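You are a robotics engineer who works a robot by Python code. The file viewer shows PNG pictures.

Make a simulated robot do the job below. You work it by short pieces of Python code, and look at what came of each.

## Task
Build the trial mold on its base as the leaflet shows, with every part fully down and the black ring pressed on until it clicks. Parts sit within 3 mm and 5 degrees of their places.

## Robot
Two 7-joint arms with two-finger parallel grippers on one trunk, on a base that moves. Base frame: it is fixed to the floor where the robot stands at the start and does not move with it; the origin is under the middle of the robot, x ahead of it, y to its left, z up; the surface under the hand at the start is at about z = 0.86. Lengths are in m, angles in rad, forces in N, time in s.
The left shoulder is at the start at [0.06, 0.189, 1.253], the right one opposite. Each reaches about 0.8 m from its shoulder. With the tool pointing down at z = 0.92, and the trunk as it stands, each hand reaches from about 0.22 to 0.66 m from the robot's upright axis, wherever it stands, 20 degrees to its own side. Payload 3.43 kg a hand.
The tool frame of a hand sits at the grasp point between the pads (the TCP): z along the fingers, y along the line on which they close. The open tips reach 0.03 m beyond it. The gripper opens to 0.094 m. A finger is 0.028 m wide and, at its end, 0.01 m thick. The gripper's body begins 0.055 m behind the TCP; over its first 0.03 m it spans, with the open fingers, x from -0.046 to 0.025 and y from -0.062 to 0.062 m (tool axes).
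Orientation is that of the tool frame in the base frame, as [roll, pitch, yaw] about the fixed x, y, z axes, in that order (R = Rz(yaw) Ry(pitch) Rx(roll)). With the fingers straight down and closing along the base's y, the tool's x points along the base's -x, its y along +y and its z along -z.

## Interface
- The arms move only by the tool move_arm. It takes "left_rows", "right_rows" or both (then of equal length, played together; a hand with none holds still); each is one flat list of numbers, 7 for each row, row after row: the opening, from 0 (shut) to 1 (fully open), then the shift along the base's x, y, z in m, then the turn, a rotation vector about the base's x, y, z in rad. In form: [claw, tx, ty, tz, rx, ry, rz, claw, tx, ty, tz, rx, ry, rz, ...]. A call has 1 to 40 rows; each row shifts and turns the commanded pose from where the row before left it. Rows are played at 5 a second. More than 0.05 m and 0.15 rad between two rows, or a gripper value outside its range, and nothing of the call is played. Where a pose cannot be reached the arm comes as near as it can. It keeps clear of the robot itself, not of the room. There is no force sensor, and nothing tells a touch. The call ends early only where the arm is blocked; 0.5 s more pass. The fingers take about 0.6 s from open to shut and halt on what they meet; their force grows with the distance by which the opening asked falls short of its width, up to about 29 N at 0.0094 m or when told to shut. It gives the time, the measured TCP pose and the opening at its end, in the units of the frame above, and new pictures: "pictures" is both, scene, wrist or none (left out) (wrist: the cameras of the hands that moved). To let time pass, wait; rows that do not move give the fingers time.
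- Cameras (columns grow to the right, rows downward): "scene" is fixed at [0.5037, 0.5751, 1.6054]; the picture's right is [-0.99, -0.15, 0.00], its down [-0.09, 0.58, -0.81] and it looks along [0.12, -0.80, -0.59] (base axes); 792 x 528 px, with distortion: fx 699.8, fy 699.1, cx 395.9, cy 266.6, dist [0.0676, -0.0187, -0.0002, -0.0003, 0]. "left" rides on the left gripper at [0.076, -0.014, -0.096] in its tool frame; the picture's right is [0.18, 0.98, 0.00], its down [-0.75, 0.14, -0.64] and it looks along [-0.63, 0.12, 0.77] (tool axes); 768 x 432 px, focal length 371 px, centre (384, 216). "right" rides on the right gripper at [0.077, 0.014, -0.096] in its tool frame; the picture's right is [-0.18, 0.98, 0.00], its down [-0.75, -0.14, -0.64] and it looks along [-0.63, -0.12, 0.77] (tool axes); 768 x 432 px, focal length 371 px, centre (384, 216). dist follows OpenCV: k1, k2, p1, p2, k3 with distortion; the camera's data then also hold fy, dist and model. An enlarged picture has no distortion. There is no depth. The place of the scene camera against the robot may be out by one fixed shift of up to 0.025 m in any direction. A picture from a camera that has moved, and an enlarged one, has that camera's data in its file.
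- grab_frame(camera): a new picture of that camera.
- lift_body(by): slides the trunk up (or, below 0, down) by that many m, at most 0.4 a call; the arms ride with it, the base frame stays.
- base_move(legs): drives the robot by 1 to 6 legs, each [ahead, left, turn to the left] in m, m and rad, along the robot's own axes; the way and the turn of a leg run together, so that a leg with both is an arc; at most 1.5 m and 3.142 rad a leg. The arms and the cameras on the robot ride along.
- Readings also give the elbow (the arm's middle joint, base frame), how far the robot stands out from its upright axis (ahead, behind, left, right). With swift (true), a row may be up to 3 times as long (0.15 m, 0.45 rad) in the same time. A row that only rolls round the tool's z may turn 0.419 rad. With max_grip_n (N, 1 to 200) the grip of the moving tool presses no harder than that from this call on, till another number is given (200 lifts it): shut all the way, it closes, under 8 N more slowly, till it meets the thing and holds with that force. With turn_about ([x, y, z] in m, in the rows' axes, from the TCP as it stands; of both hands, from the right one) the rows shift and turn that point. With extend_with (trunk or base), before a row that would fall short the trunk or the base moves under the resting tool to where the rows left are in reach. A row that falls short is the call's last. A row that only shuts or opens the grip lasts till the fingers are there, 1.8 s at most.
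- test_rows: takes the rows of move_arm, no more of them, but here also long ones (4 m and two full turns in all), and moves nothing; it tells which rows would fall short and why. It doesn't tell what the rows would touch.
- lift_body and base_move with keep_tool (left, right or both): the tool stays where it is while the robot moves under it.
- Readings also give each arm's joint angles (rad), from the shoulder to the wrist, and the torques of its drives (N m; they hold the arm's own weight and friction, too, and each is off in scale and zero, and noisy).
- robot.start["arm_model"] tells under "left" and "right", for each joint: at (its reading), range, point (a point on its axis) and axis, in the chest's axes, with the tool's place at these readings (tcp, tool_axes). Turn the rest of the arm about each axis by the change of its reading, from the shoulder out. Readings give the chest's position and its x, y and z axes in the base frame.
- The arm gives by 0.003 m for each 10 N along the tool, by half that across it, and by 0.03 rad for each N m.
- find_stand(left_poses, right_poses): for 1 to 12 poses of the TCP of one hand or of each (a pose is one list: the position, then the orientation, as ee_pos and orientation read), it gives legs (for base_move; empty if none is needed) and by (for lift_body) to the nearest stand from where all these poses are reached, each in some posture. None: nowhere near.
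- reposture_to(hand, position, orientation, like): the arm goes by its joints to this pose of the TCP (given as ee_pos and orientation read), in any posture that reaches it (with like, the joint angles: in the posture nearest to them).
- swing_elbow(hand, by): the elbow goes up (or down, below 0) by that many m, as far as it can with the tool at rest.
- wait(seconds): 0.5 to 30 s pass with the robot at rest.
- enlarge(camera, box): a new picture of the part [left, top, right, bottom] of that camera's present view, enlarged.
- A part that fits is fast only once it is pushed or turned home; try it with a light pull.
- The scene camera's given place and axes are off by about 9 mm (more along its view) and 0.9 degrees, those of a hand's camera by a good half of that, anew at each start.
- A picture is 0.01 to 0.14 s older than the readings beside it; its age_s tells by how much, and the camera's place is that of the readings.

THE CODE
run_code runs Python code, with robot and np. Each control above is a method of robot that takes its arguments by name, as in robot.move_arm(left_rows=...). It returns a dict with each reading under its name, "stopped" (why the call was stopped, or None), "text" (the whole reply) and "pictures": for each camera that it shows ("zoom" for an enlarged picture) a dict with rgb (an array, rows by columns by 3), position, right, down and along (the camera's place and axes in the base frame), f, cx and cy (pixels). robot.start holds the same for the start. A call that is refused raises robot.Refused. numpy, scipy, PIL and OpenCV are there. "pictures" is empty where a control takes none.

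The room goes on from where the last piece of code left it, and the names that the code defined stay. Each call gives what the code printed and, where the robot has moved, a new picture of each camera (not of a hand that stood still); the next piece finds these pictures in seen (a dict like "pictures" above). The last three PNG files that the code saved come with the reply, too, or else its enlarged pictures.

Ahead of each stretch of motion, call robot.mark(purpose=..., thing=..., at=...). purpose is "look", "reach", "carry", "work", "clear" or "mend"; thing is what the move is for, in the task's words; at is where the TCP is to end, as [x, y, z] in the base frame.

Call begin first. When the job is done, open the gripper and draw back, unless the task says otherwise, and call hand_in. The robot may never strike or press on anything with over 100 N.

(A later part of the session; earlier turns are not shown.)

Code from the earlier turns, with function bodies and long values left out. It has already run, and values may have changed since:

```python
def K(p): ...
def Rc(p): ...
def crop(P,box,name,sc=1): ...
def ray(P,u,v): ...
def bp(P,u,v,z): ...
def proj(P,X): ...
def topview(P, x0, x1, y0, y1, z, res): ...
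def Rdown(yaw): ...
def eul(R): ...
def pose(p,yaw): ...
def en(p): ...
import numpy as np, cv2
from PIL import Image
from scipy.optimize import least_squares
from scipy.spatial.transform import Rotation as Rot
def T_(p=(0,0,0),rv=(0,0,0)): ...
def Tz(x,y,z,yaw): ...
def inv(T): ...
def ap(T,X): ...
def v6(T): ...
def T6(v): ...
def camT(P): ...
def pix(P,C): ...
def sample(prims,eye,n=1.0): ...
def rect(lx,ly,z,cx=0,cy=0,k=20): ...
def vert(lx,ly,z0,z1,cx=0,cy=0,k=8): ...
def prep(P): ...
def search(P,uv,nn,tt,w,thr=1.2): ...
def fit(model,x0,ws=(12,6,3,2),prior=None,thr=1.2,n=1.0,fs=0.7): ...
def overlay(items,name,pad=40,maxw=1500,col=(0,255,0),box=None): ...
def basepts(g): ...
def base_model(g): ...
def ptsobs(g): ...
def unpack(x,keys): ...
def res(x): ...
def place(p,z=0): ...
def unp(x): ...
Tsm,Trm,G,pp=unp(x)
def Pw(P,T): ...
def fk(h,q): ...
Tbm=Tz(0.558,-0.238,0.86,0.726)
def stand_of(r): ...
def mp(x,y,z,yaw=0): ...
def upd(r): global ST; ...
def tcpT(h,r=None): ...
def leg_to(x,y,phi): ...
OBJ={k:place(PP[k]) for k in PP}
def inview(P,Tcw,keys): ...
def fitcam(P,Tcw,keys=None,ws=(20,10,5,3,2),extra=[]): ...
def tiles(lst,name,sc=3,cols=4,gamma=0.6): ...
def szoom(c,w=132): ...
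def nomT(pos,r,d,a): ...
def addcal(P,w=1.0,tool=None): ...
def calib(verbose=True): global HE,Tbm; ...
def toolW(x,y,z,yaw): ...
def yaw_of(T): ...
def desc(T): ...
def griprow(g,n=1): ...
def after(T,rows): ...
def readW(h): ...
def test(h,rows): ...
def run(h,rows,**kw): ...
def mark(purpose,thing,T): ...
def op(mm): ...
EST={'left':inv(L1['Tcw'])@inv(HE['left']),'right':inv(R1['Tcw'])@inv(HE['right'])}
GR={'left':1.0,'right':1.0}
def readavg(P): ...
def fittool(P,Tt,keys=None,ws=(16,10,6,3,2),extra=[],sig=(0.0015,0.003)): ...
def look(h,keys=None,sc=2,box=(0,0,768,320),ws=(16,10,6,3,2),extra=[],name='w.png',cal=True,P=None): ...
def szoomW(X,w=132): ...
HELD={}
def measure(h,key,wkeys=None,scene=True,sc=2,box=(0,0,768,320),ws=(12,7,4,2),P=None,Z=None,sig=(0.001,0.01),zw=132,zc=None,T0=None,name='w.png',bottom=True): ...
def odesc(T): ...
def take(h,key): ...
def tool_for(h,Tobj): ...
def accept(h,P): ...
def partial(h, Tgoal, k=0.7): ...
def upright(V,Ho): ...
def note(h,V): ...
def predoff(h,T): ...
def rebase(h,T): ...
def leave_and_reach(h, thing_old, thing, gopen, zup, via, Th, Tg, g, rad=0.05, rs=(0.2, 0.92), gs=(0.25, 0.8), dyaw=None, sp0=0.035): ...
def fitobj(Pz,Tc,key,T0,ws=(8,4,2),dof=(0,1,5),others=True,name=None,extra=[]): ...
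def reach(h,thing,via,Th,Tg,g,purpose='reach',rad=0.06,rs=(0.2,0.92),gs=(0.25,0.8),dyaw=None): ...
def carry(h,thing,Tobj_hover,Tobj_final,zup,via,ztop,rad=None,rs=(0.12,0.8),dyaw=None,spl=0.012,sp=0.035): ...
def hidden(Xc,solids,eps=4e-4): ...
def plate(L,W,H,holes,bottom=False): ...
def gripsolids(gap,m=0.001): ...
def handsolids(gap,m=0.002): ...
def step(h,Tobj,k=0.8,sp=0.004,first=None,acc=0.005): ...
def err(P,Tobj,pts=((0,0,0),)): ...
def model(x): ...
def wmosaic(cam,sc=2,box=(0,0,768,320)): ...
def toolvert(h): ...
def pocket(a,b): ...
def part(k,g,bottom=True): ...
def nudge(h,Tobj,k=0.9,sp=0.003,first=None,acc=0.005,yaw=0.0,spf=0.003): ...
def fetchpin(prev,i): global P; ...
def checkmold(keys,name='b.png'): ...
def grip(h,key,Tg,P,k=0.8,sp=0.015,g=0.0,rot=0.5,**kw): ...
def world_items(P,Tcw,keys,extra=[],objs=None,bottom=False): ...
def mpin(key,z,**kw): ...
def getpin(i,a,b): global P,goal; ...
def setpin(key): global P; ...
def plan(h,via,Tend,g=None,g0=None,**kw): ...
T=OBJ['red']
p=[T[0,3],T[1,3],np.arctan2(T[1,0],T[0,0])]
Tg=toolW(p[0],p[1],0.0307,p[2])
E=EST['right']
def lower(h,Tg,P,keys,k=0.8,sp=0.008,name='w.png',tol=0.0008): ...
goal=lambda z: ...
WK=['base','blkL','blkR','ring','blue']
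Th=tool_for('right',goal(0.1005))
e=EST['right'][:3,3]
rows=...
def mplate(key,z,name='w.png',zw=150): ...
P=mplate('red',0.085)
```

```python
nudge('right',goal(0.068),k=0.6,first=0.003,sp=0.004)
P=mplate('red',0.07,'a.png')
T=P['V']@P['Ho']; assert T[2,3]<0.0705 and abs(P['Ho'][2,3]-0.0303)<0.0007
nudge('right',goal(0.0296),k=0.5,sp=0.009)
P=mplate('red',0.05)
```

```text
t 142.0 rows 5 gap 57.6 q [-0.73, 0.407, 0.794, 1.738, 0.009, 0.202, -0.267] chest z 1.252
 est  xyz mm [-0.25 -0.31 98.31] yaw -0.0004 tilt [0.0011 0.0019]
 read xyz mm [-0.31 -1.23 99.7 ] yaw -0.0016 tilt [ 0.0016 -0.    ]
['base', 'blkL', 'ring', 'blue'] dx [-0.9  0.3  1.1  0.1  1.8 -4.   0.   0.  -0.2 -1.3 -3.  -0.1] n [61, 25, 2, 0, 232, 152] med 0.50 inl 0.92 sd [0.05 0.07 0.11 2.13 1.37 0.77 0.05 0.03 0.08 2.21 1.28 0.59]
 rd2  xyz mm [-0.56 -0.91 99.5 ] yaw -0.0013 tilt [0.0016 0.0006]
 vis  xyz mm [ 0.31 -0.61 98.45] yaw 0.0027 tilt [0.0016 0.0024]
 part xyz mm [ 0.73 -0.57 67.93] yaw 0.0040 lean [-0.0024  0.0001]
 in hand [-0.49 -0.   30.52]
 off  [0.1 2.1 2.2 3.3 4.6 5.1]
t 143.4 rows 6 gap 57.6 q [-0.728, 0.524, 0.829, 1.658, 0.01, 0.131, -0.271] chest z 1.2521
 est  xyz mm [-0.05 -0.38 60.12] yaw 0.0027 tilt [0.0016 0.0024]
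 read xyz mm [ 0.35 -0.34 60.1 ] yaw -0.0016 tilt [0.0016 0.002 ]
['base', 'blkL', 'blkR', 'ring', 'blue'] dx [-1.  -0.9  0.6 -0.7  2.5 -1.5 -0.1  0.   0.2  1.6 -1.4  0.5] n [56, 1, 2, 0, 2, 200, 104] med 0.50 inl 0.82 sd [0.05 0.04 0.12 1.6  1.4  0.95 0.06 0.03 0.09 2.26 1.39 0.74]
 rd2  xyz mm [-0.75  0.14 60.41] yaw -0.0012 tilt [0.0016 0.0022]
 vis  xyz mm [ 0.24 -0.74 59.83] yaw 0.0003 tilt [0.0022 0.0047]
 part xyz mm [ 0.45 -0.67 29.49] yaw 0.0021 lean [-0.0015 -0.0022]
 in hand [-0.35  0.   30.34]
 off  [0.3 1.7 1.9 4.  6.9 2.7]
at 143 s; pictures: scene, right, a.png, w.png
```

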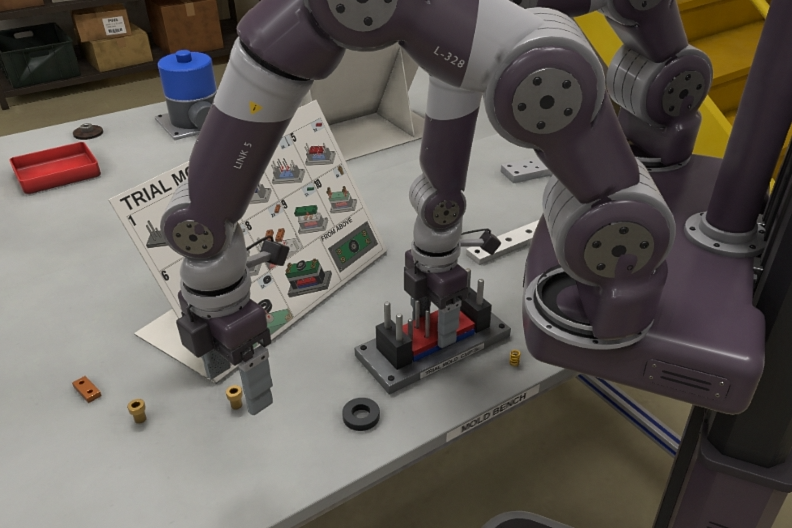

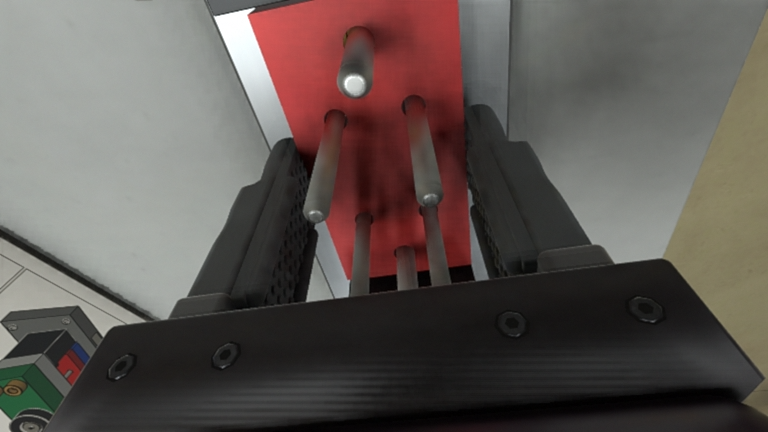

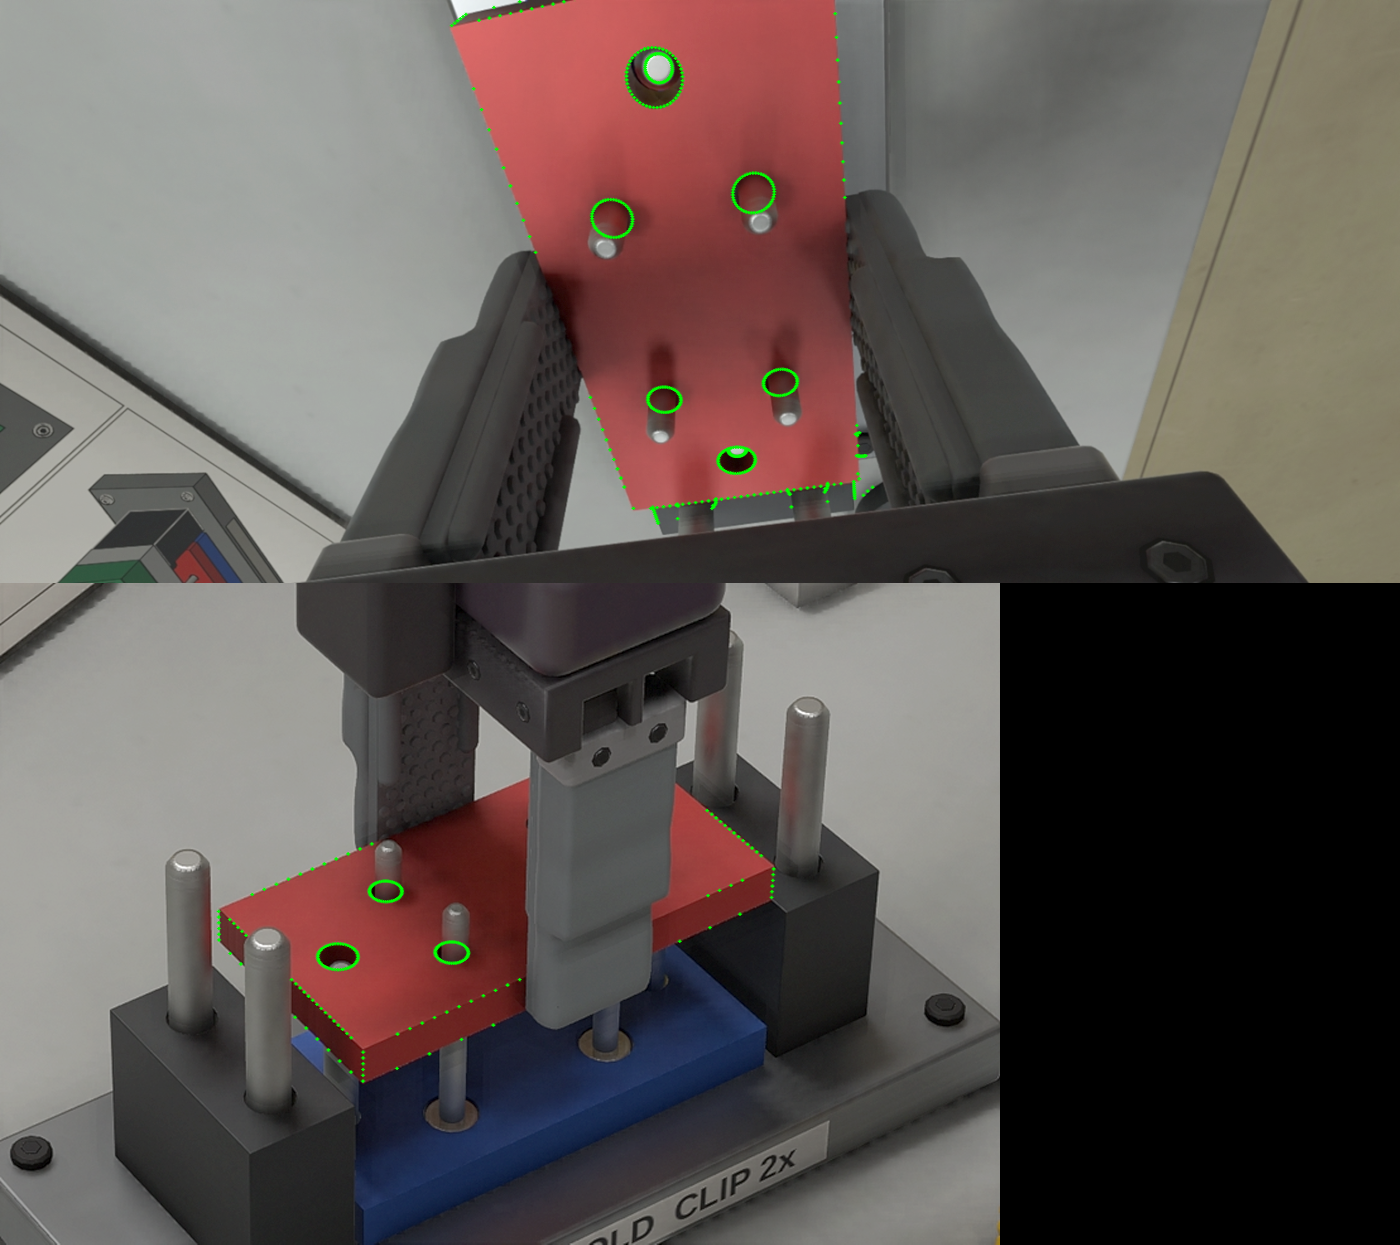

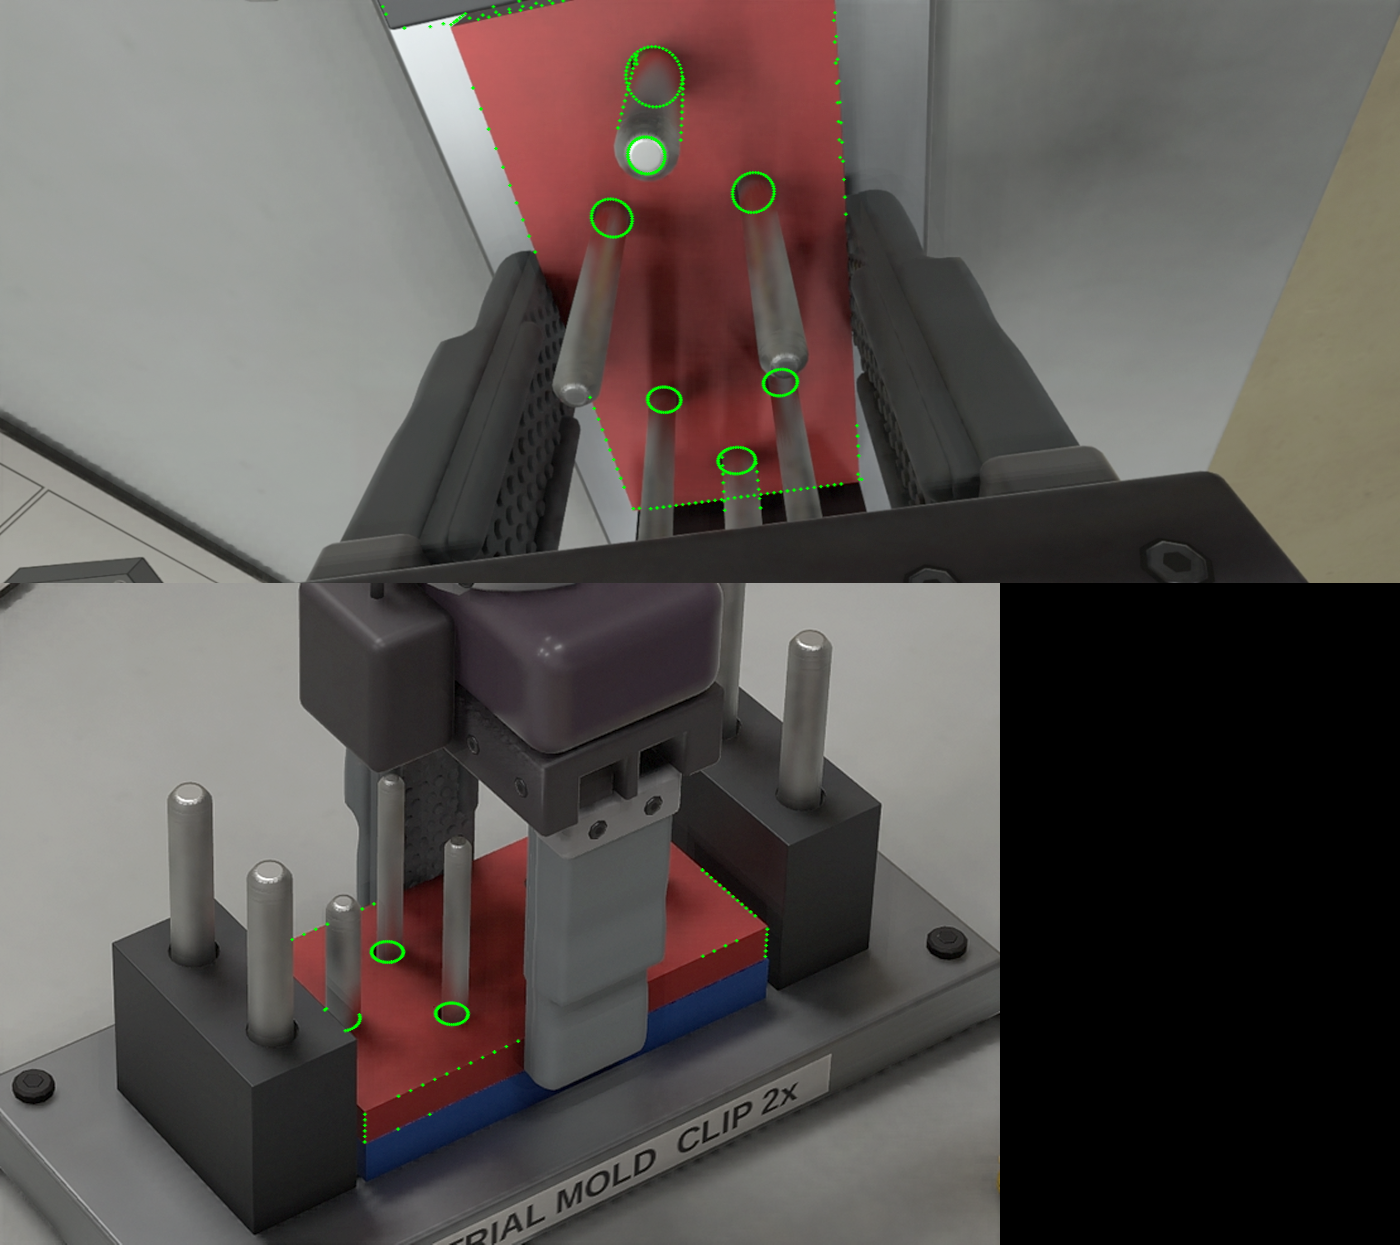

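View /workdir/runs/start0/leaf.png

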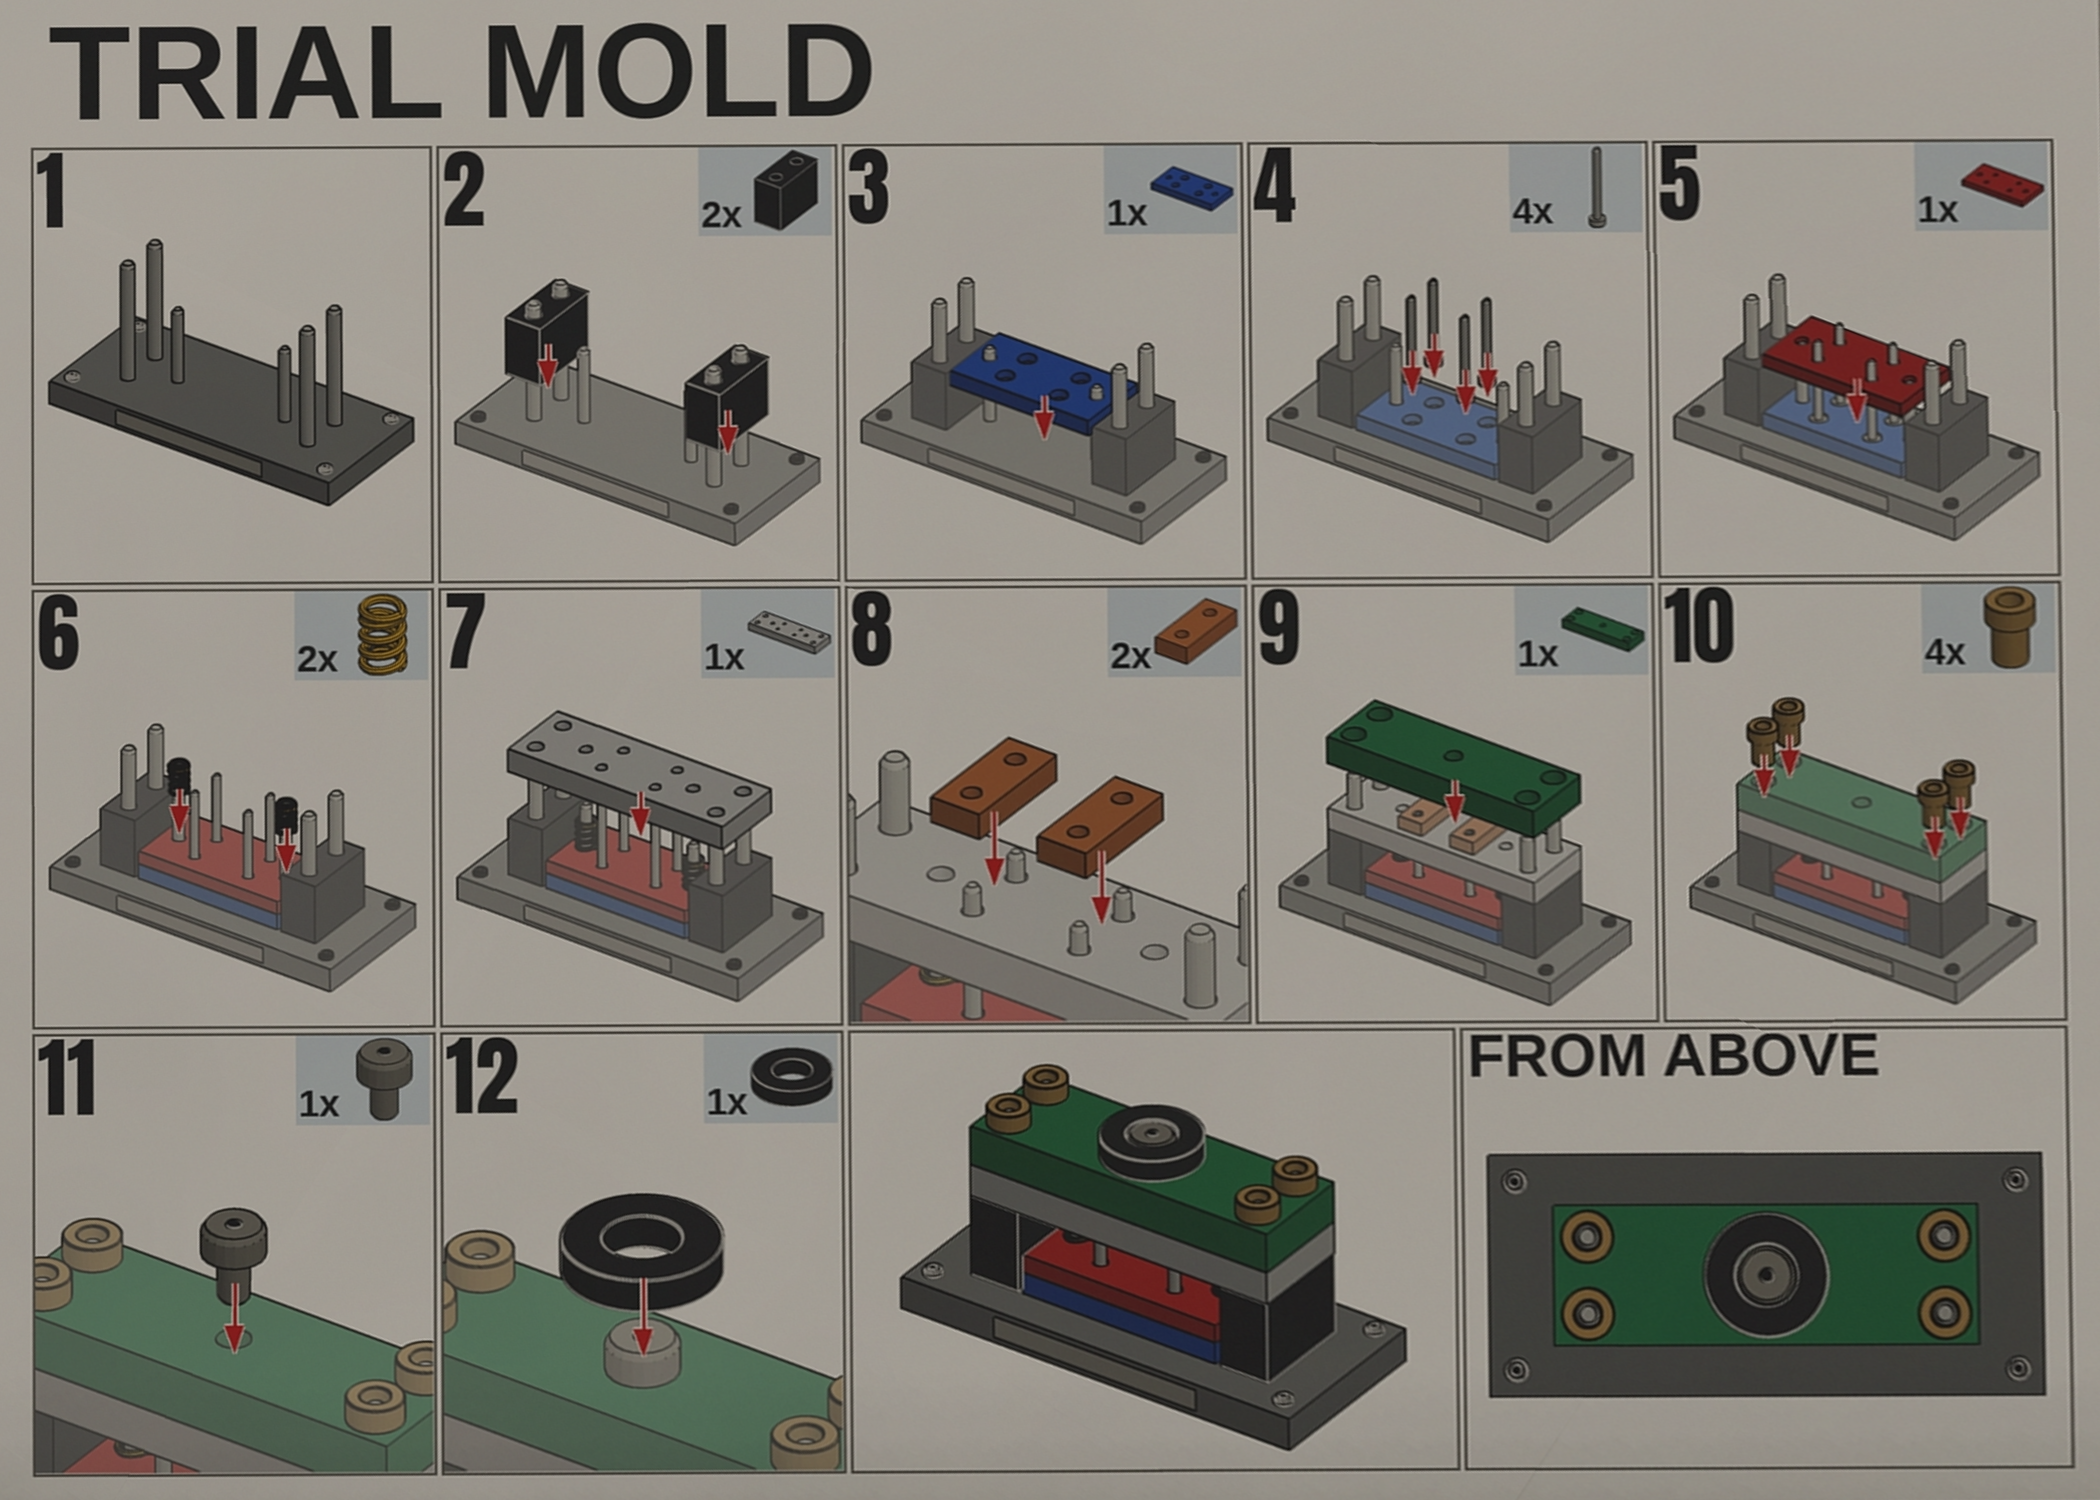

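```python
import inspect
p=robot.grab_frame(camera='scene')['pictures']['scene']
Image.fromarray(p['rgb']).resize((1584,1056),Image.LANCZOS).save('s.png')
Z1=szoomW((-0.080,0.099,0.01),40); Z2=szoomW((-0.518,-0.239,0.01),40)
Image.fromarray(np.hstack([Z1['rgb'],Z2['rgb']])).save('z.png')
print(Z1.keys(), Z1['f'], Z1['rgb'].shape)
for k in OBJ: print(k, odesc(OBJ[k]))
print(part('spr1',G)); print(part('buR1',G)); print(part('sprue',G)); print(part('ring',G)); print(part('gray',G))
print(ST.keys())
```

```text
dict_keys(['position', 'right', 'down', 'along', 'f', 'cx', 'cy', 'age_s', 'rgb', 'cam']) 11069.0 (524, 792, 3)
gray xyz mm [-536.32 -337.11    0.  ] yaw -0.2046 lean [ 0. -0.]
green xyz mm [-387.9     2.39    0.  ] yaw -1.6214 lean [ 0. -0.]
orR xyz mm [-618.48 -202.81    0.  ] yaw -1.3907 lean [ 0. -0.]
orL xyz mm [ 474.58 -200.69    0.  ] yaw -1.3519 lean [ 0. -0.]
rack xyz mm [-329.8  -149.85    0.  ] yaw 0.0002 lean [0. 0.]
buR1 xyz mm [-214.68 -229.98    0.  ] yaw 0.0000 lean [0. 0.]
buR2 xyz mm [-607.95 -114.08    0.  ] yaw 0.0000 lean [0. 0.]
buL1 xyz mm [ 426.99 -104.3     0.  ] yaw 0.0000 lean [0. 0.]
buL2 xyz mm [306.41 -53.77   0.  ] yaw 0.0000 lean [0. 0.]
ring xyz mm [169.49  62.98   0.  ] yaw -0.0000 lean [ 0. -0.]
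spr1 xyz mm [-80.07  99.02   0.  ] yaw 0.0000 lean [0. 0.]
spr2 xyz mm [-517.84 -238.67    0.  ] yaw 0.0000 lean [0. 0.]
base xyz mm [0. 0. 0.] yaw 0.0000 lean [0. 0.]
blkL xyz mm [73.9   0.31 18.  ] yaw -1.5709 lean [0. 0.]
blkR xyz mm [-74.01   0.52  18.  ] yaw -1.5688 lean [0. 0.]
sprue xyz mm [-429.8  -149.87    4.  ] yaw 0.0002 lean [0. 0.]
blue xyz mm [-0.04  0.05 18.  ] yaw -0.0067 lean [0. 0.]
pin0 xyz mm [ 21.82 -13.43  24.  ] yaw 0.0000 lean [0. 0.]
pin1 xyz mm [22.2  13.17 24.  ] yaw 0.0000 lean [0. 0.]
pin2 xyz mm [-22.21 -12.97  24.  ] yaw 0.0000 lean [0. 0.]
pin3 xyz mm [-21.66  12.99  24.  ] yaw 0.0000 lean [0. 0.]
([], [('y', 0, 0, 0.0075, 0, np.float64(0.0201842277536666))])
([('c', 0, 0, 0.03, 0.0056, 'all'), ('c', 0, 0, 0.029699999999999997, 0.011, 'far'), ('c', 0, 0, 0.020999999999999998, 0.011, 'near'), ('y', 0, 0, 0.011, 0.022, 0.028999999999999998), ('y', 0, 0, 0.008, 0.002, 0.020999999999999998)], [('y', 0, 0, 0.011, 0.020999999999999998, 0.029699999999999997), ('y', 0, 0, 0.008, 0, 0.020999999999999998)])
([('c', 0, 0, 0.03, 0.003, 'all'), ('c', 0, 0, 0.017, 0.0115, 'near'), ('y', 0, 0, 0.0115, 0.018000000000000002, 0.027), ('y', 0, 0, 0.006, 0.002, 0.017)], [('y', 0, 0, 0.0115, 0.017, 0.027999999999999997), ('y', 0, 0, 0.006, 0, 0.017)])
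([('c', 0, 0, 0.012, 0.0131, 'all'), ('c', 0, 0, 0.012, 0.026, 'all'), ('c', 0, 0, 0, 0.026, 'near'), ('y', 0, 0, 0.026, 0.001, 0.011)], [('y', 0, 0, 0.026, 0, 0.012)])
([('s', (-0.088, -0.029, 0.018), (0.088, -0.029, 0.018), 20), ('s', (0.088, -0.029, 0.018), (0.088, 0.029, 0.018), 20), ('s', (0.088, 0.029, 0.018), (-0.088, 0.029, 0.018), 20), ('s', (-0.088, 0.029, 0.018), (-0.088, -0.029, 0.018), 20), ('s', (-0.088, -0.029, 0), (-0.088, -0.029, 0.018), 4), ('s', (-0.088, 0.029, 0), (-0.088, 0.029, 0.018), 4), ('s', (0.088, -0.029, 0), (0.088, -0.029, 0.018), 4), ('s', (0.088, 0.029, 0), (0.088, 0.029, 0.018), 4), ('c', 0.022, 0.013, 0.018, 0.0037, 'all'), ('c', 0.022, -0.013, 0.018, 0.0037, 'all'), ('c', -0.022, 0.013, 0.018, 0.0037, 'all'), ('c', -0.022, -0.013, 0.018, 0.0037, 'all'), ('c', 0.044, 0, 0.018, 0.0045, 'all'), ('c', -0.044, 0, 0.018, 0.0045, 'all'), ('c', 0.074, 0.016, 0.018, 0.0055, 'all'), ('c', 0.074, -0.016, 0.018, 0.0055, 'all'), ('c', -0.074, 0.016, 0.018, 0.0055, 'all'), ('c', -0.074, -0.016, 0.018, 0.0055, 'all'), ('s', (-0.088, -0.029, 0), (0.088, -0.029, 0), 8), ('s', (0.088, -0.029, 0), (0.088, 0.029, 0), 8), ('s', (0.088, 0.029, 0), (-0.088, 0.029, 0), 8), ('s', (-0.088, 0.029, 0), (-0.088, -0.029, 0), 8)], [('b', (-0.088, -0.029, 0), (0.088, 0.029, 0.018), [(0.022, 0.013, 0.0037), (0.022, -0.013, 0.0037), (-0.022, 0.013, 0.0037), (-0.022, -0.013, 0.0037), (0.044, 0, 0.0045), (-0.044, 0, 0.0045), (0.074, 0.016, 0.0055), (0.074, -0.016, 0.0055), (-0.074, 0.016, 0.0055), (-0.074, -0.016, 0.0055)])])
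dict_keys(['stopped', 'text', 'time', 'left_ee_pos', 'left_orientation', 'left_finger_gap', 'left_joint angles', 'left_joint torques', 'left_elbow', 'right_ee_pos', 'right_orientation', 'right_finger_gap', 'right_joint angles', 'right_joint torques', 'right_elbow', "right joints allow a turn about the tool's z of", 'trunk travel left (down, up)', 'robot x, y, heading', 'stands out', 'chest position', 'chest axes', 'pictures'])
at 143 s; pictures: s.png, z.png
```

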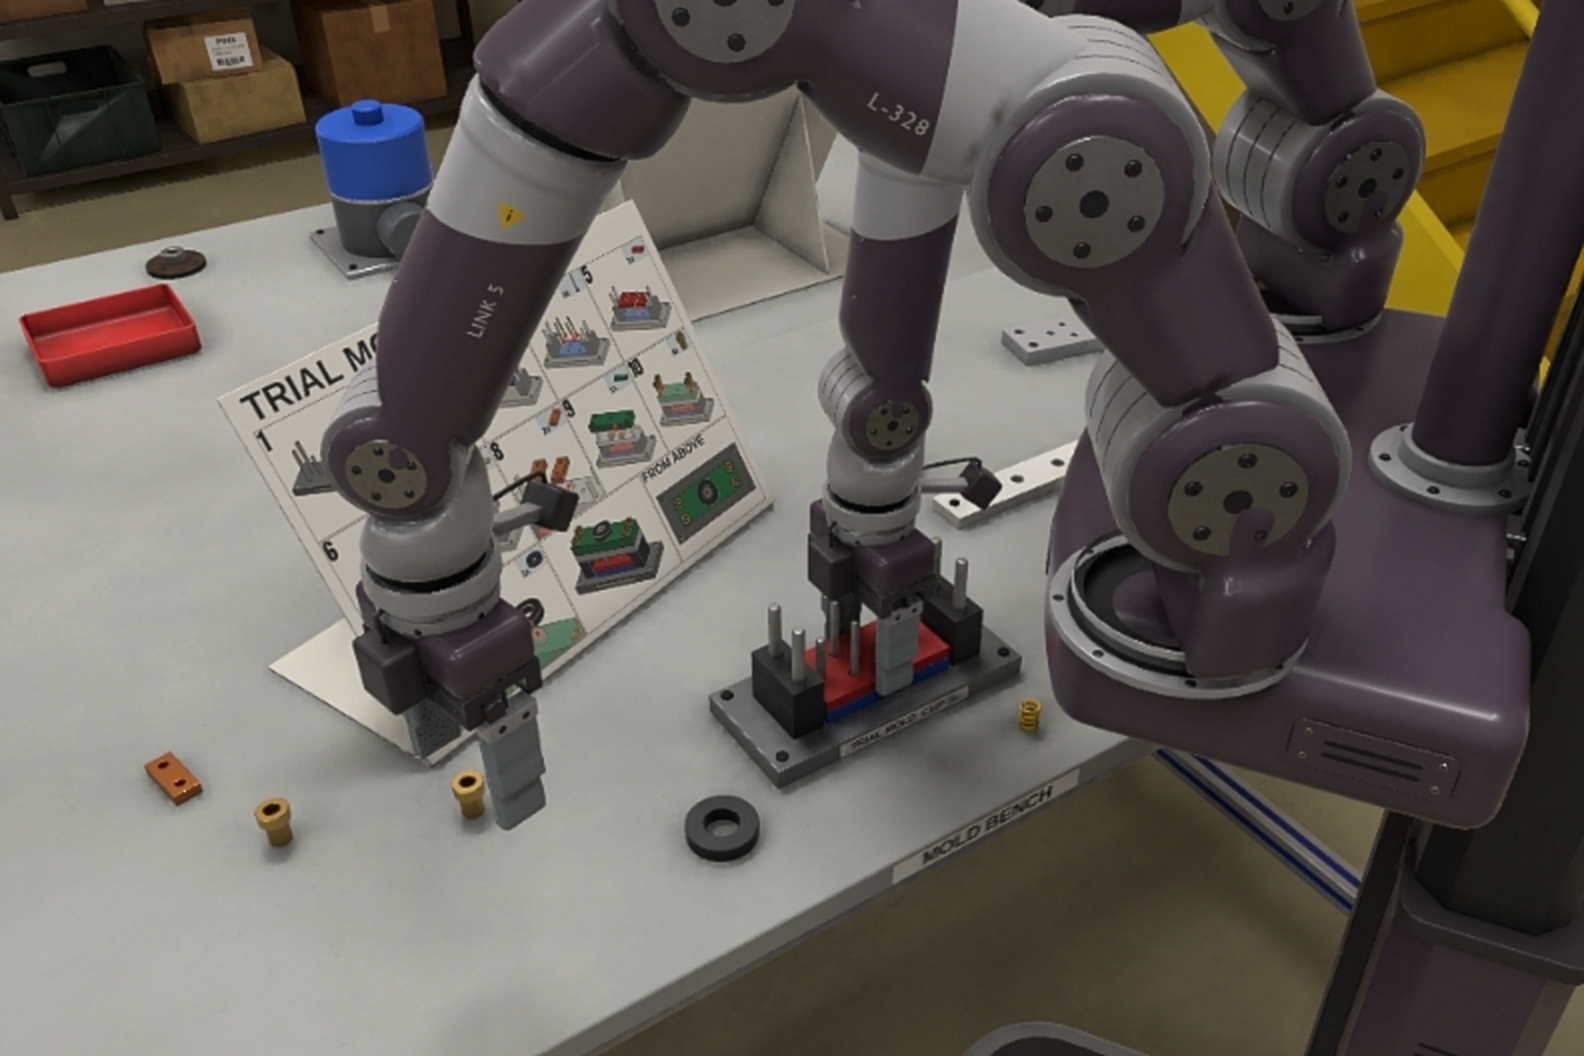

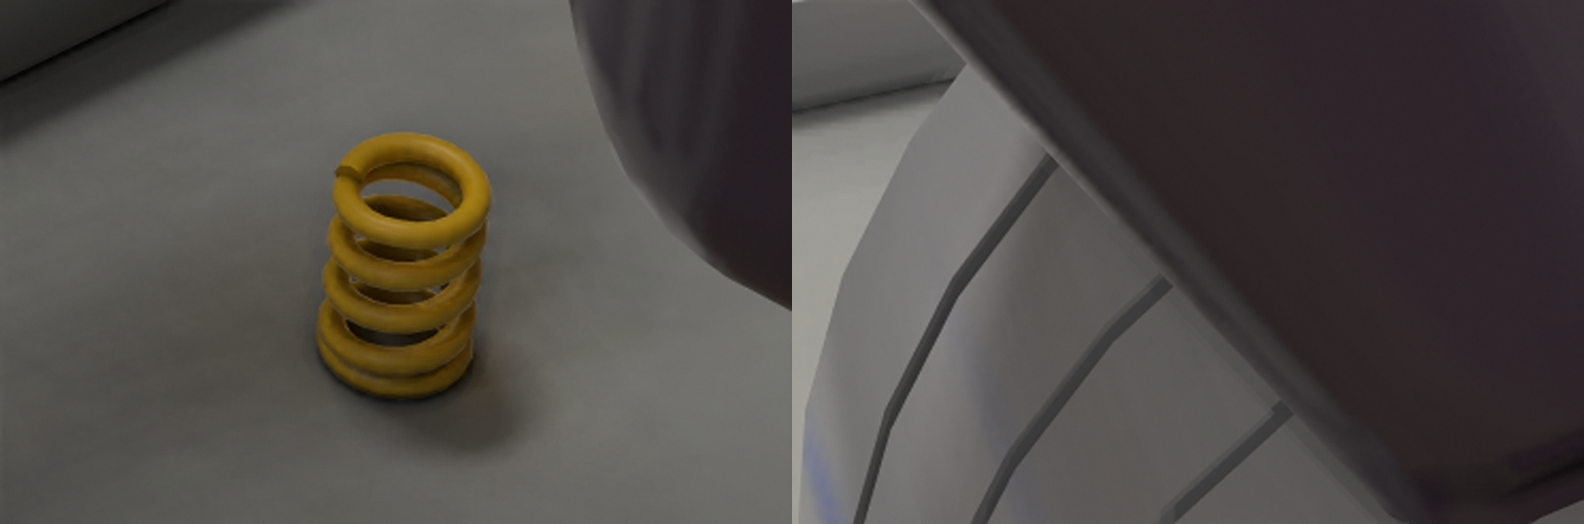

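```python
from scipy.spatial import cKDTree
def ymask(P,lo=0.45):
    im=cv2.GaussianBlur(P['rgb'].astype(np.float32),(0,0),0.8); R,Gc,B=im[...,0],im[...,1],im[...,2]
    return ((R-B)/(R+8)>lo)&(Gc>0.45*R)&(Gc<0.92*R)&(R>25)
SP=dict(Rm=0.0063,r=0.0014,N=5.0,ne=0.75,pe=0.002,H=0.022,s=1)
def helix(sp,ph,n=500):
    t=np.linspace(0,sp['N'],n); ne=sp['ne']; z0=sp['r']+sp.get('z0',0); z1=sp['H']-sp['r']
    z=np.interp(t,[0,ne,sp['N']-ne,sp['N']],[z0,z0+ne*sp['pe'],z1-ne*sp['pe'],z1]); a=ph+sp['s']*2*np.pi*(t-sp['N'])
    return np.c_[sp['Rm']*np.cos(a),sp['Rm']*np.sin(a),z]
def hproj(P,T,sp,ph):
    X=ap(T,helix(sp,ph)); u=X[:,:2]/X[:,2:]*P['f']+[P['cx'],P['cy']]; return u,sp['r']*P['f']/X[:,2]*np.linalg.norm(X,axis=1)/X[:,2],X
def hres(P,T,sp,ph,pts):
    X=ap(T,helix(sp,ph)); d=np.c_[(pts-[P['cx'],P['cy']])/P['f'],np.ones(len(pts))]; d/=np.linalg.norm(d,axis=1)[:,None]
    a=d@X.T; q=np.sqrt(np.maximum((X**2).sum(1)[None]-a**2,0)); return (q.min(1)-sp['r'])*1000
def ycont(P,T,lo=0.45,mar=0.014,step=2):
    m=ymask(P,lo).astype(np.uint8); m=cv2.morphologyEx(m,cv2.MORPH_OPEN,np.ones((2,2),np.uint8),anchor=(0,0)) if False else m
    cs,_=cv2.findContours(cv2.resize(m,None,fx=2,fy=2,interpolation=cv2.INTER_NEAREST),cv2.RETR_LIST,cv2.CHAIN_APPROX_NONE)
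    pts=np.vstack([c[:,0] for c in cs if len(c)>60])[::2*step]/2.-0.25
    X=ap(T,[(0,0,z) for z in np.linspace(0,0.022,8)]); d=np.c_[(pts-[P['cx'],P['cy']])/P['f'],np.ones(len(pts))]; d/=np.linalg.norm(d,axis=1)[:,None]
    q=np.sqrt(np.maximum((X**2).sum(1)[None]-(d@X.T)**2,0)).min(1); return pts[q<mar]
def hdraw(P,T,sp,ph,pts,name=None,size=600):
    u,rho,X=hproj(P,T,sp,ph); c=u.mean(0); R=int(0.022*P['f']/X[:,2].mean()); sc=size/(2*R)
    A=np.array([[sc,0,size/2-sc*c[0]],[0,sc,size/2-sc*c[1]]]); im=cv2.warpAffine(P['rgb'],A,(size,size),flags=cv2.INTER_CUBIC); im=(255*(im/255.)**0.7).astype(np.uint8)
    raw=im.copy(); m=np.zeros((size,size),np.uint8); uu=u*sc+A[:,2]
    for a,r in zip(uu,rho): cv2.circle(m,(int(a[0]*16),int(a[1]*16)),int(r*sc*16*(X[:,2].mean()/np.linalg.norm(X,axis=1).mean())**0.5),255,-1,shift=4)
    cs,_=cv2.findContours(m,cv2.RETR_LIST,cv2.CHAIN_APPROX_NONE); cv2.drawContours(im,cs,-1,(0,255,0),1)
    for a in pts*sc+A[:,2]: cv2.circle(im,(int(a[0]),int(a[1])),1,(255,0,0),-1)
    cv2.polylines(im,[uu.astype(np.int32)],False,(0,120,255),1)
    o=np.hstack([raw,im])
    if name: Image.fromarray(o).save(name)
    return o
T0=OBJ['spr1']; pts=ycont(Z1,Tsm@T0); print(len(pts))
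best=[]
for s in (1,-1):
  for N in (4.5,5,5.5):
    for ph in np.arange(0,6.28,1.05):
        def f_(x):
            sp=dict(SP,Rm=x[3]/1000,r=x[4]/1000,H=x[5]/1000,pe=x[6]/1000,ne=x[7],N=x[8],s=s)
            return np.r_[hres(Z1,Tsm@T0@Tz(x[0]/1000,x[1]/1000,0,0),sp,x[2],pts[::3]),(x[7]-0.8)*0.5,(x[8]-N)*0.5]
        r=least_squares(f_,[0,0,ph,6.3,1.4,22,2,0.8,N],loss='soft_l1',f_scale=0.15,max_nfev=30); best.append((r.cost,s,r.x))
best.sort(key=lambda b:b[0])
for b in best[:6]: print(round(b[0],3),b[1],b[2].round(2))
c,s,x=best[0]; sp=dict(SP,Rm=x[3]/1000,r=x[4]/1000,H=x[5]/1000,pe=x[6]/1000,ne=x[7],N=x[8],s=s)
hdraw(Z1,Tsm@T0@Tz(x[0]/1000,x[1]/1000,0,0),sp,x[2],pts,'z.png');
```

```text
656
0.868 1 [ 0.69  0.86 -0.71  6.07  1.35 22.06 -0.29  0.75  5.06]
0.873 1 [ 0.71  0.88  5.25  6.06  1.36 22.13 -0.24  0.71  4.96]
0.889 1 [ 0.71  0.89  5.3   6.06  1.36 22.13 -0.23  0.72  4.98]
0.892 1 [ 0.71  0.88  5.24  6.06  1.36 22.11 -0.27  0.71  4.96]
0.902 1 [ 0.72  0.89  5.18  6.06  1.36 22.12 -0.24  0.7   4.95]
0.911 1 [ 0.64  0.8  -0.28  6.08  1.33 21.85 -0.49  0.8   5.22]
at 143 s; pictures: z.png
```

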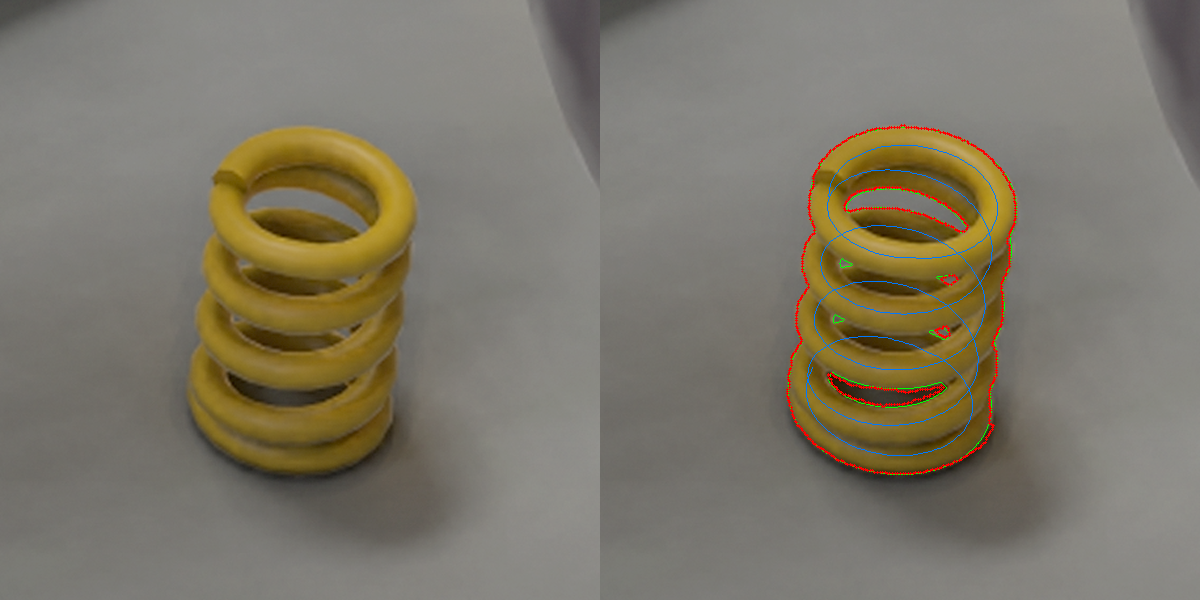

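```python
SP.update(Rm=0.00607,r=0.00136,H=0.022,pe=0.0,ne=0.75,N=5.0,s=1); G['spH']=0.022
def sprfit(P,Tc,T0,ph=None,dof=(0,1),name=None,lo=0.45,excl=None,sig=0.003):
    pts=ycont(P,Tc@T0,lo)
    if excl is not None: pts=pts[~excl(pts)]
    def f_(x):
        v=np.zeros(6); v[list(dof)]=x[1:]/1000
        return np.r_[hres(P,Tc@T0@T6(v),SP,x[0],pts[::2]),x[1:]/1000/sig*0.1]
    rs=[least_squares(f_,np.r_[p0,np.zeros(len(dof))],loss='cauchy',f_scale=0.15,max_nfev=40) for p0 in (np.arange(0,6.2,0.785) if ph is None else [ph])]
    r=min(rs,key=lambda r:r.cost); v=np.zeros(6); v[list(dof)]=r.x[1:]/1000; T=T0@T6(v)
    e=np.abs(r.fun[:-len(dof)]); print('spring dx',r.x[1:].round(2),'ph %.2f n %d med %.2f inl %.2f'%(r.x[0]%6.283,len(e),np.median(e),(e<0.25).mean()))
    im=hdraw(P,Tc@T,SP,r.x[0],pts,name); return T,r.x[0],im
OBJ['spr1'],ph1,_=sprfit(Z1,Tsm,OBJ['spr1'],5.3); print(odesc(OBJ['spr1']))
print(ST['text'][:600])
OBJ['red']=Tz(0,0,0.030,0); HELD.pop('right')
x,y=OBJ['spr1'][:2,3]
Tg=toolW(x+0.0015,y,0.0312,0); Th=toolW(x+0.0015,y,0.066,0)
leave_and_reach('right','red plate','yellow spring',op(70),0.165,[(x+0.0015,y,0.165)],Th,Tg,op(34),rad=0.03,gs=(0.45,0.8))
P=look('right',keys=['base','blkR','blkL','red','blue','bench']); note('right',P['V'])
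T,ph1,im=sprfit(P,P['Tcw'],OBJ['spr1'],ph1,name='z.png'); print(odesc(T))
```

```text
spring dx [0.69 0.85] ph 5.27 n 328 med 0.07 inl 0.94
xyz mm [-79.38  99.87   0.  ] yaw 0.0000 lean [0. 0.]
time: 143.4
left_ee_pos: [0.7607, 0.0364, 1.046]
left_orientation: [3.137, -0.014, -2.196]
left_finger_gap: 0.0717
left_joint angles: [0.398, 0.518, 0.323, 1.775, 0.009, 0.534, 0.806]
left_joint torques: [-0.02, -10.05, -7.72, -3.5, 0.14, -0.06, -0.02]
left_elbow: [0.5965, 0.0143, 1.4676]
right_ee_pos: [0.5599, -0.2374, 0.9197]
right_orientation: [3.14, -0.002, -2.418]
right_finger_gap: 0.0576
right_joint angles: [-0.728, 0.524, 0.829, 1.658, 0.01, 0.131, -0.271]
right_joint torques: [1.58, -13.79, -7.15, -1.35, -0.13, -0.07, 0.0]
right_elbow: [0.4954, -0.2699, 1.3886]
right joints allow a tur
right hand would fall short: row 5, 6, 7, 8 (row 5: the arm would meet the robot's body; short by 0.013 m and 0.0 rad; the last pose is in reach with the trunk moved by -0.3 m; with extend_with the robot looks for a place from which the rows are in reach)
Traceback (most recent call last):
  File "code76", line 17, in <module>
    leave_and_reach('right','red plate','yellow spring',op(70),0.165,[(x+0.0015,y,0.165)],Th,Tg,op(34),rad=0.03,gs=(0.45,0.8))
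    ~~~~~~~~~~~~~~~^^^^^^^^^^^^^^^^^^^^^^^^^^^^^^^^^^^^^^^^^^^^^^^^^^^^^^^^^^^^^^^^^^^^^^^^^^^^^^^^^^^^^^^^^^^^^^^^^^^^^^^^^^^
  File "code34", line 17, in leave_and_reach
    tx=test(h,rows); print(tx); assert tx.startswith('every row')
                                       ~~~~~~~~~~~~~^^^^^^^^^^^^^
AssertionError
at 143 s; pictures: scene
```

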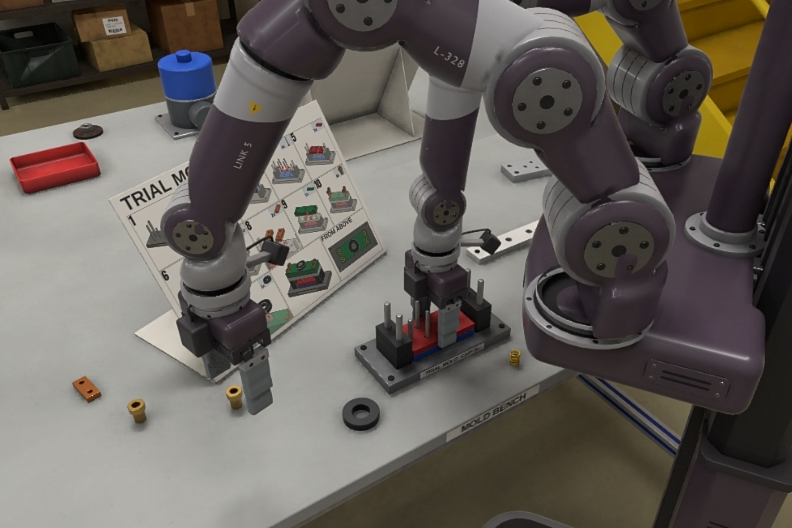

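```python
print(desc(EST['right']), GR)
x,y=OBJ['spr1'][:2,3]
for yaw in (0,0.8,1.57,-0.8):
    rows=plan('right',[(0,0,0.165),(x,y,0.165)],toolW(x,y,0.032,yaw),g=op(34),g0=op(70),rad=0.03,rs=(0.2,0.7),speeds=[0.035,0.045,0.022])
    print(yaw,len(rows),test('right',rows)[:230])
    rows=plan('right',[(0,0,0.165),(0,0.06,0.165),(0,0.09,0.08),(x,y,0.066)],toolW(x,y,0.032,yaw),g=op(34),g0=op(70),rad=0.03,rs=(0.2,0.7),speeds=[0.035,0.045,0.045,0.045,0.022])
    print('   ',len(rows),test('right',rows)[:230])
def poseB(T):
    B=Tbm@T; return [*map(float,B[:3,3]),*map(float,Rot.from_matrix(B[:3,:3]).as_euler('xyz'))]
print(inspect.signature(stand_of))
print(ST['robot x, y, heading'],ST['chest position'],ST['trunk travel left (down, up)'],ST['stands out'])
```

```text
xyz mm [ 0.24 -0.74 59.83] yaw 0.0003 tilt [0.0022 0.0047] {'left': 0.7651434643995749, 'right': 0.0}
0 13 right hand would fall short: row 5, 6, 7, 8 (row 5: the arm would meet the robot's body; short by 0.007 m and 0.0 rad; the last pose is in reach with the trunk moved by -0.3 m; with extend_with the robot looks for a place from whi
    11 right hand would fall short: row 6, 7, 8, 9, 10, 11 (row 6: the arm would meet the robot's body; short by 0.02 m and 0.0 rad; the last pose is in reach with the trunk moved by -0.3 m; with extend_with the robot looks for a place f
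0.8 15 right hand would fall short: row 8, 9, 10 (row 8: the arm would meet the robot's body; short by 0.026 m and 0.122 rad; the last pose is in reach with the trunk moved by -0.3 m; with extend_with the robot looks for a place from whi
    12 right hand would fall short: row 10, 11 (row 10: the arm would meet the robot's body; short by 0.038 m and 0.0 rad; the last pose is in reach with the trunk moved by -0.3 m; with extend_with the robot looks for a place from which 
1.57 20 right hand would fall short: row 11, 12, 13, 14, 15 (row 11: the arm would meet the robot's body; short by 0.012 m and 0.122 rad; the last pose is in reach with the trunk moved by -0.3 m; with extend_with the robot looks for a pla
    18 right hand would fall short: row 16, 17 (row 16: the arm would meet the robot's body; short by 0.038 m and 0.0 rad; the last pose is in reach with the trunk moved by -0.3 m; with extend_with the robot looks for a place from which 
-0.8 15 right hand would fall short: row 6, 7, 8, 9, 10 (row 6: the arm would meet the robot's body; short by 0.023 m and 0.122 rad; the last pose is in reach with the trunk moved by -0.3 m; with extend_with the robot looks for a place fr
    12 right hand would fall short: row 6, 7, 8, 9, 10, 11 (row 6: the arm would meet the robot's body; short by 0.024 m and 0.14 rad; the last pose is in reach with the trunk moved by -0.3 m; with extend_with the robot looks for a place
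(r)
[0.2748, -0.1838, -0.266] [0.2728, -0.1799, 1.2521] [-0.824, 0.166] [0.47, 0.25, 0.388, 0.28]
at 143 s; pictures: scene
```

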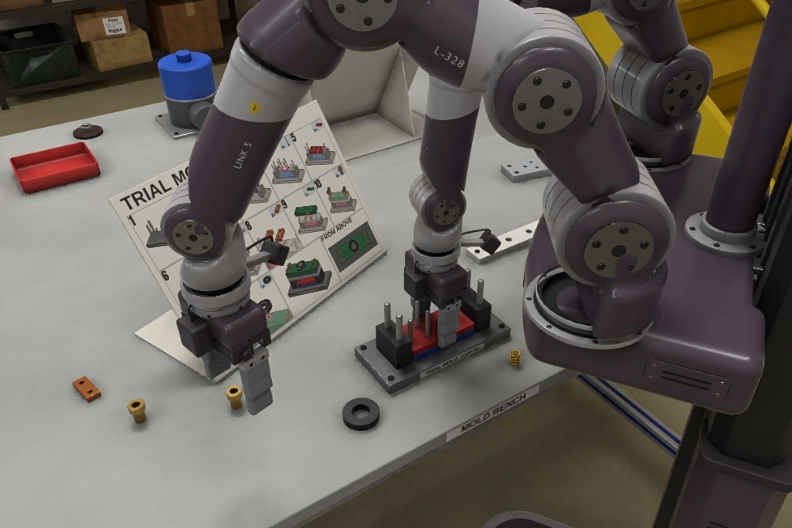

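```python
def stand_after(r):
    c=ST['chest position']; ax=ST['chest axes'][0]; T=Tz(c[0],c[1],0.86,np.arctan2(ax[1],ax[0]))
    for a,l,th in r['legs']:
        V=np.array([[np.sin(th)/th,-(1-np.cos(th))/th],[(1-np.cos(th))/th,np.sin(th)/th]]) if abs(th)>1e-6 else np.eye(2)
        d=V@[a,l]; T=T@Tz(d[0],d[1],0,th)
    T=inv(Tbm)@T; return T[:2,3].round(3),round(np.degrees(np.arctan2(T[1,0],T[0,0])+np.pi/2),1),r['by']
def fs(R=None,L=None):
    kw={}
    if R: kw['right_poses']=[poseB(toolW(*p)) for p in R]
    if L: kw['left_poses']=[poseB(toolW(*p)) for p in L]
    r=robot.find_stand(**kw)
    try: print(stand_after(r),r['legs'])
    except Exception as e: print(r['text'][:300])
    return r
mold=[(0,0,0.16,0),(0.044,0,0.07,0)]
s1=[(-0.079,0.1,0.032,0),(-0.079,0.1,0.15,0)]
far=[(-0.518,-0.239,0.032,0),(-0.536,-0.337,0.032,-0.2),(-0.618,-0.203,0.032,0.18)]
grn=[(-0.388,0.002,0.032,-1.62),(-0.388,0.002,0.15,-1.62)]
bR=[(-0.215,-0.23,0.04,-1.57),(-0.608,-0.114,0.04,-1.57),(-0.43,-0.15,0.05,0)]
Lp=[(0.475,-0.2,0.032,0.22),(0.427,-0.104,0.04,1.57),(0.022,0,0.16,0),(0.074,0.016,0.16,1.57),(0.169,0.063,0.032,0)]
r=fs(mold+s1)
r=fs(mold+s1+far)
r=fs(mold+s1+far+grn)
r=fs(mold+grn+bR,Lp)
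r=fs(mold+grn+bR+far,Lp)
r=fs(mold+s1+grn+bR+far,Lp)
```

```text
(array([-0.218,  0.296]), np.float64(33.3), 0.1) [[-0.075, 0.0, 0.0]]
(array([-0.343,  0.213]), np.float64(48.3), 0.0) [[-0.075, -0.15, 0.0], [0.0, 0.0, 0.262]]
(array([-0.259,  0.358]), np.float64(48.3), -0.1) [[-0.15, 0.0, 0.0], [0.0, 0.0, 0.262]]
legs: None
by: None
legs: None
by: None
legs: None
by: None
at 143 s; pictures: scene
```

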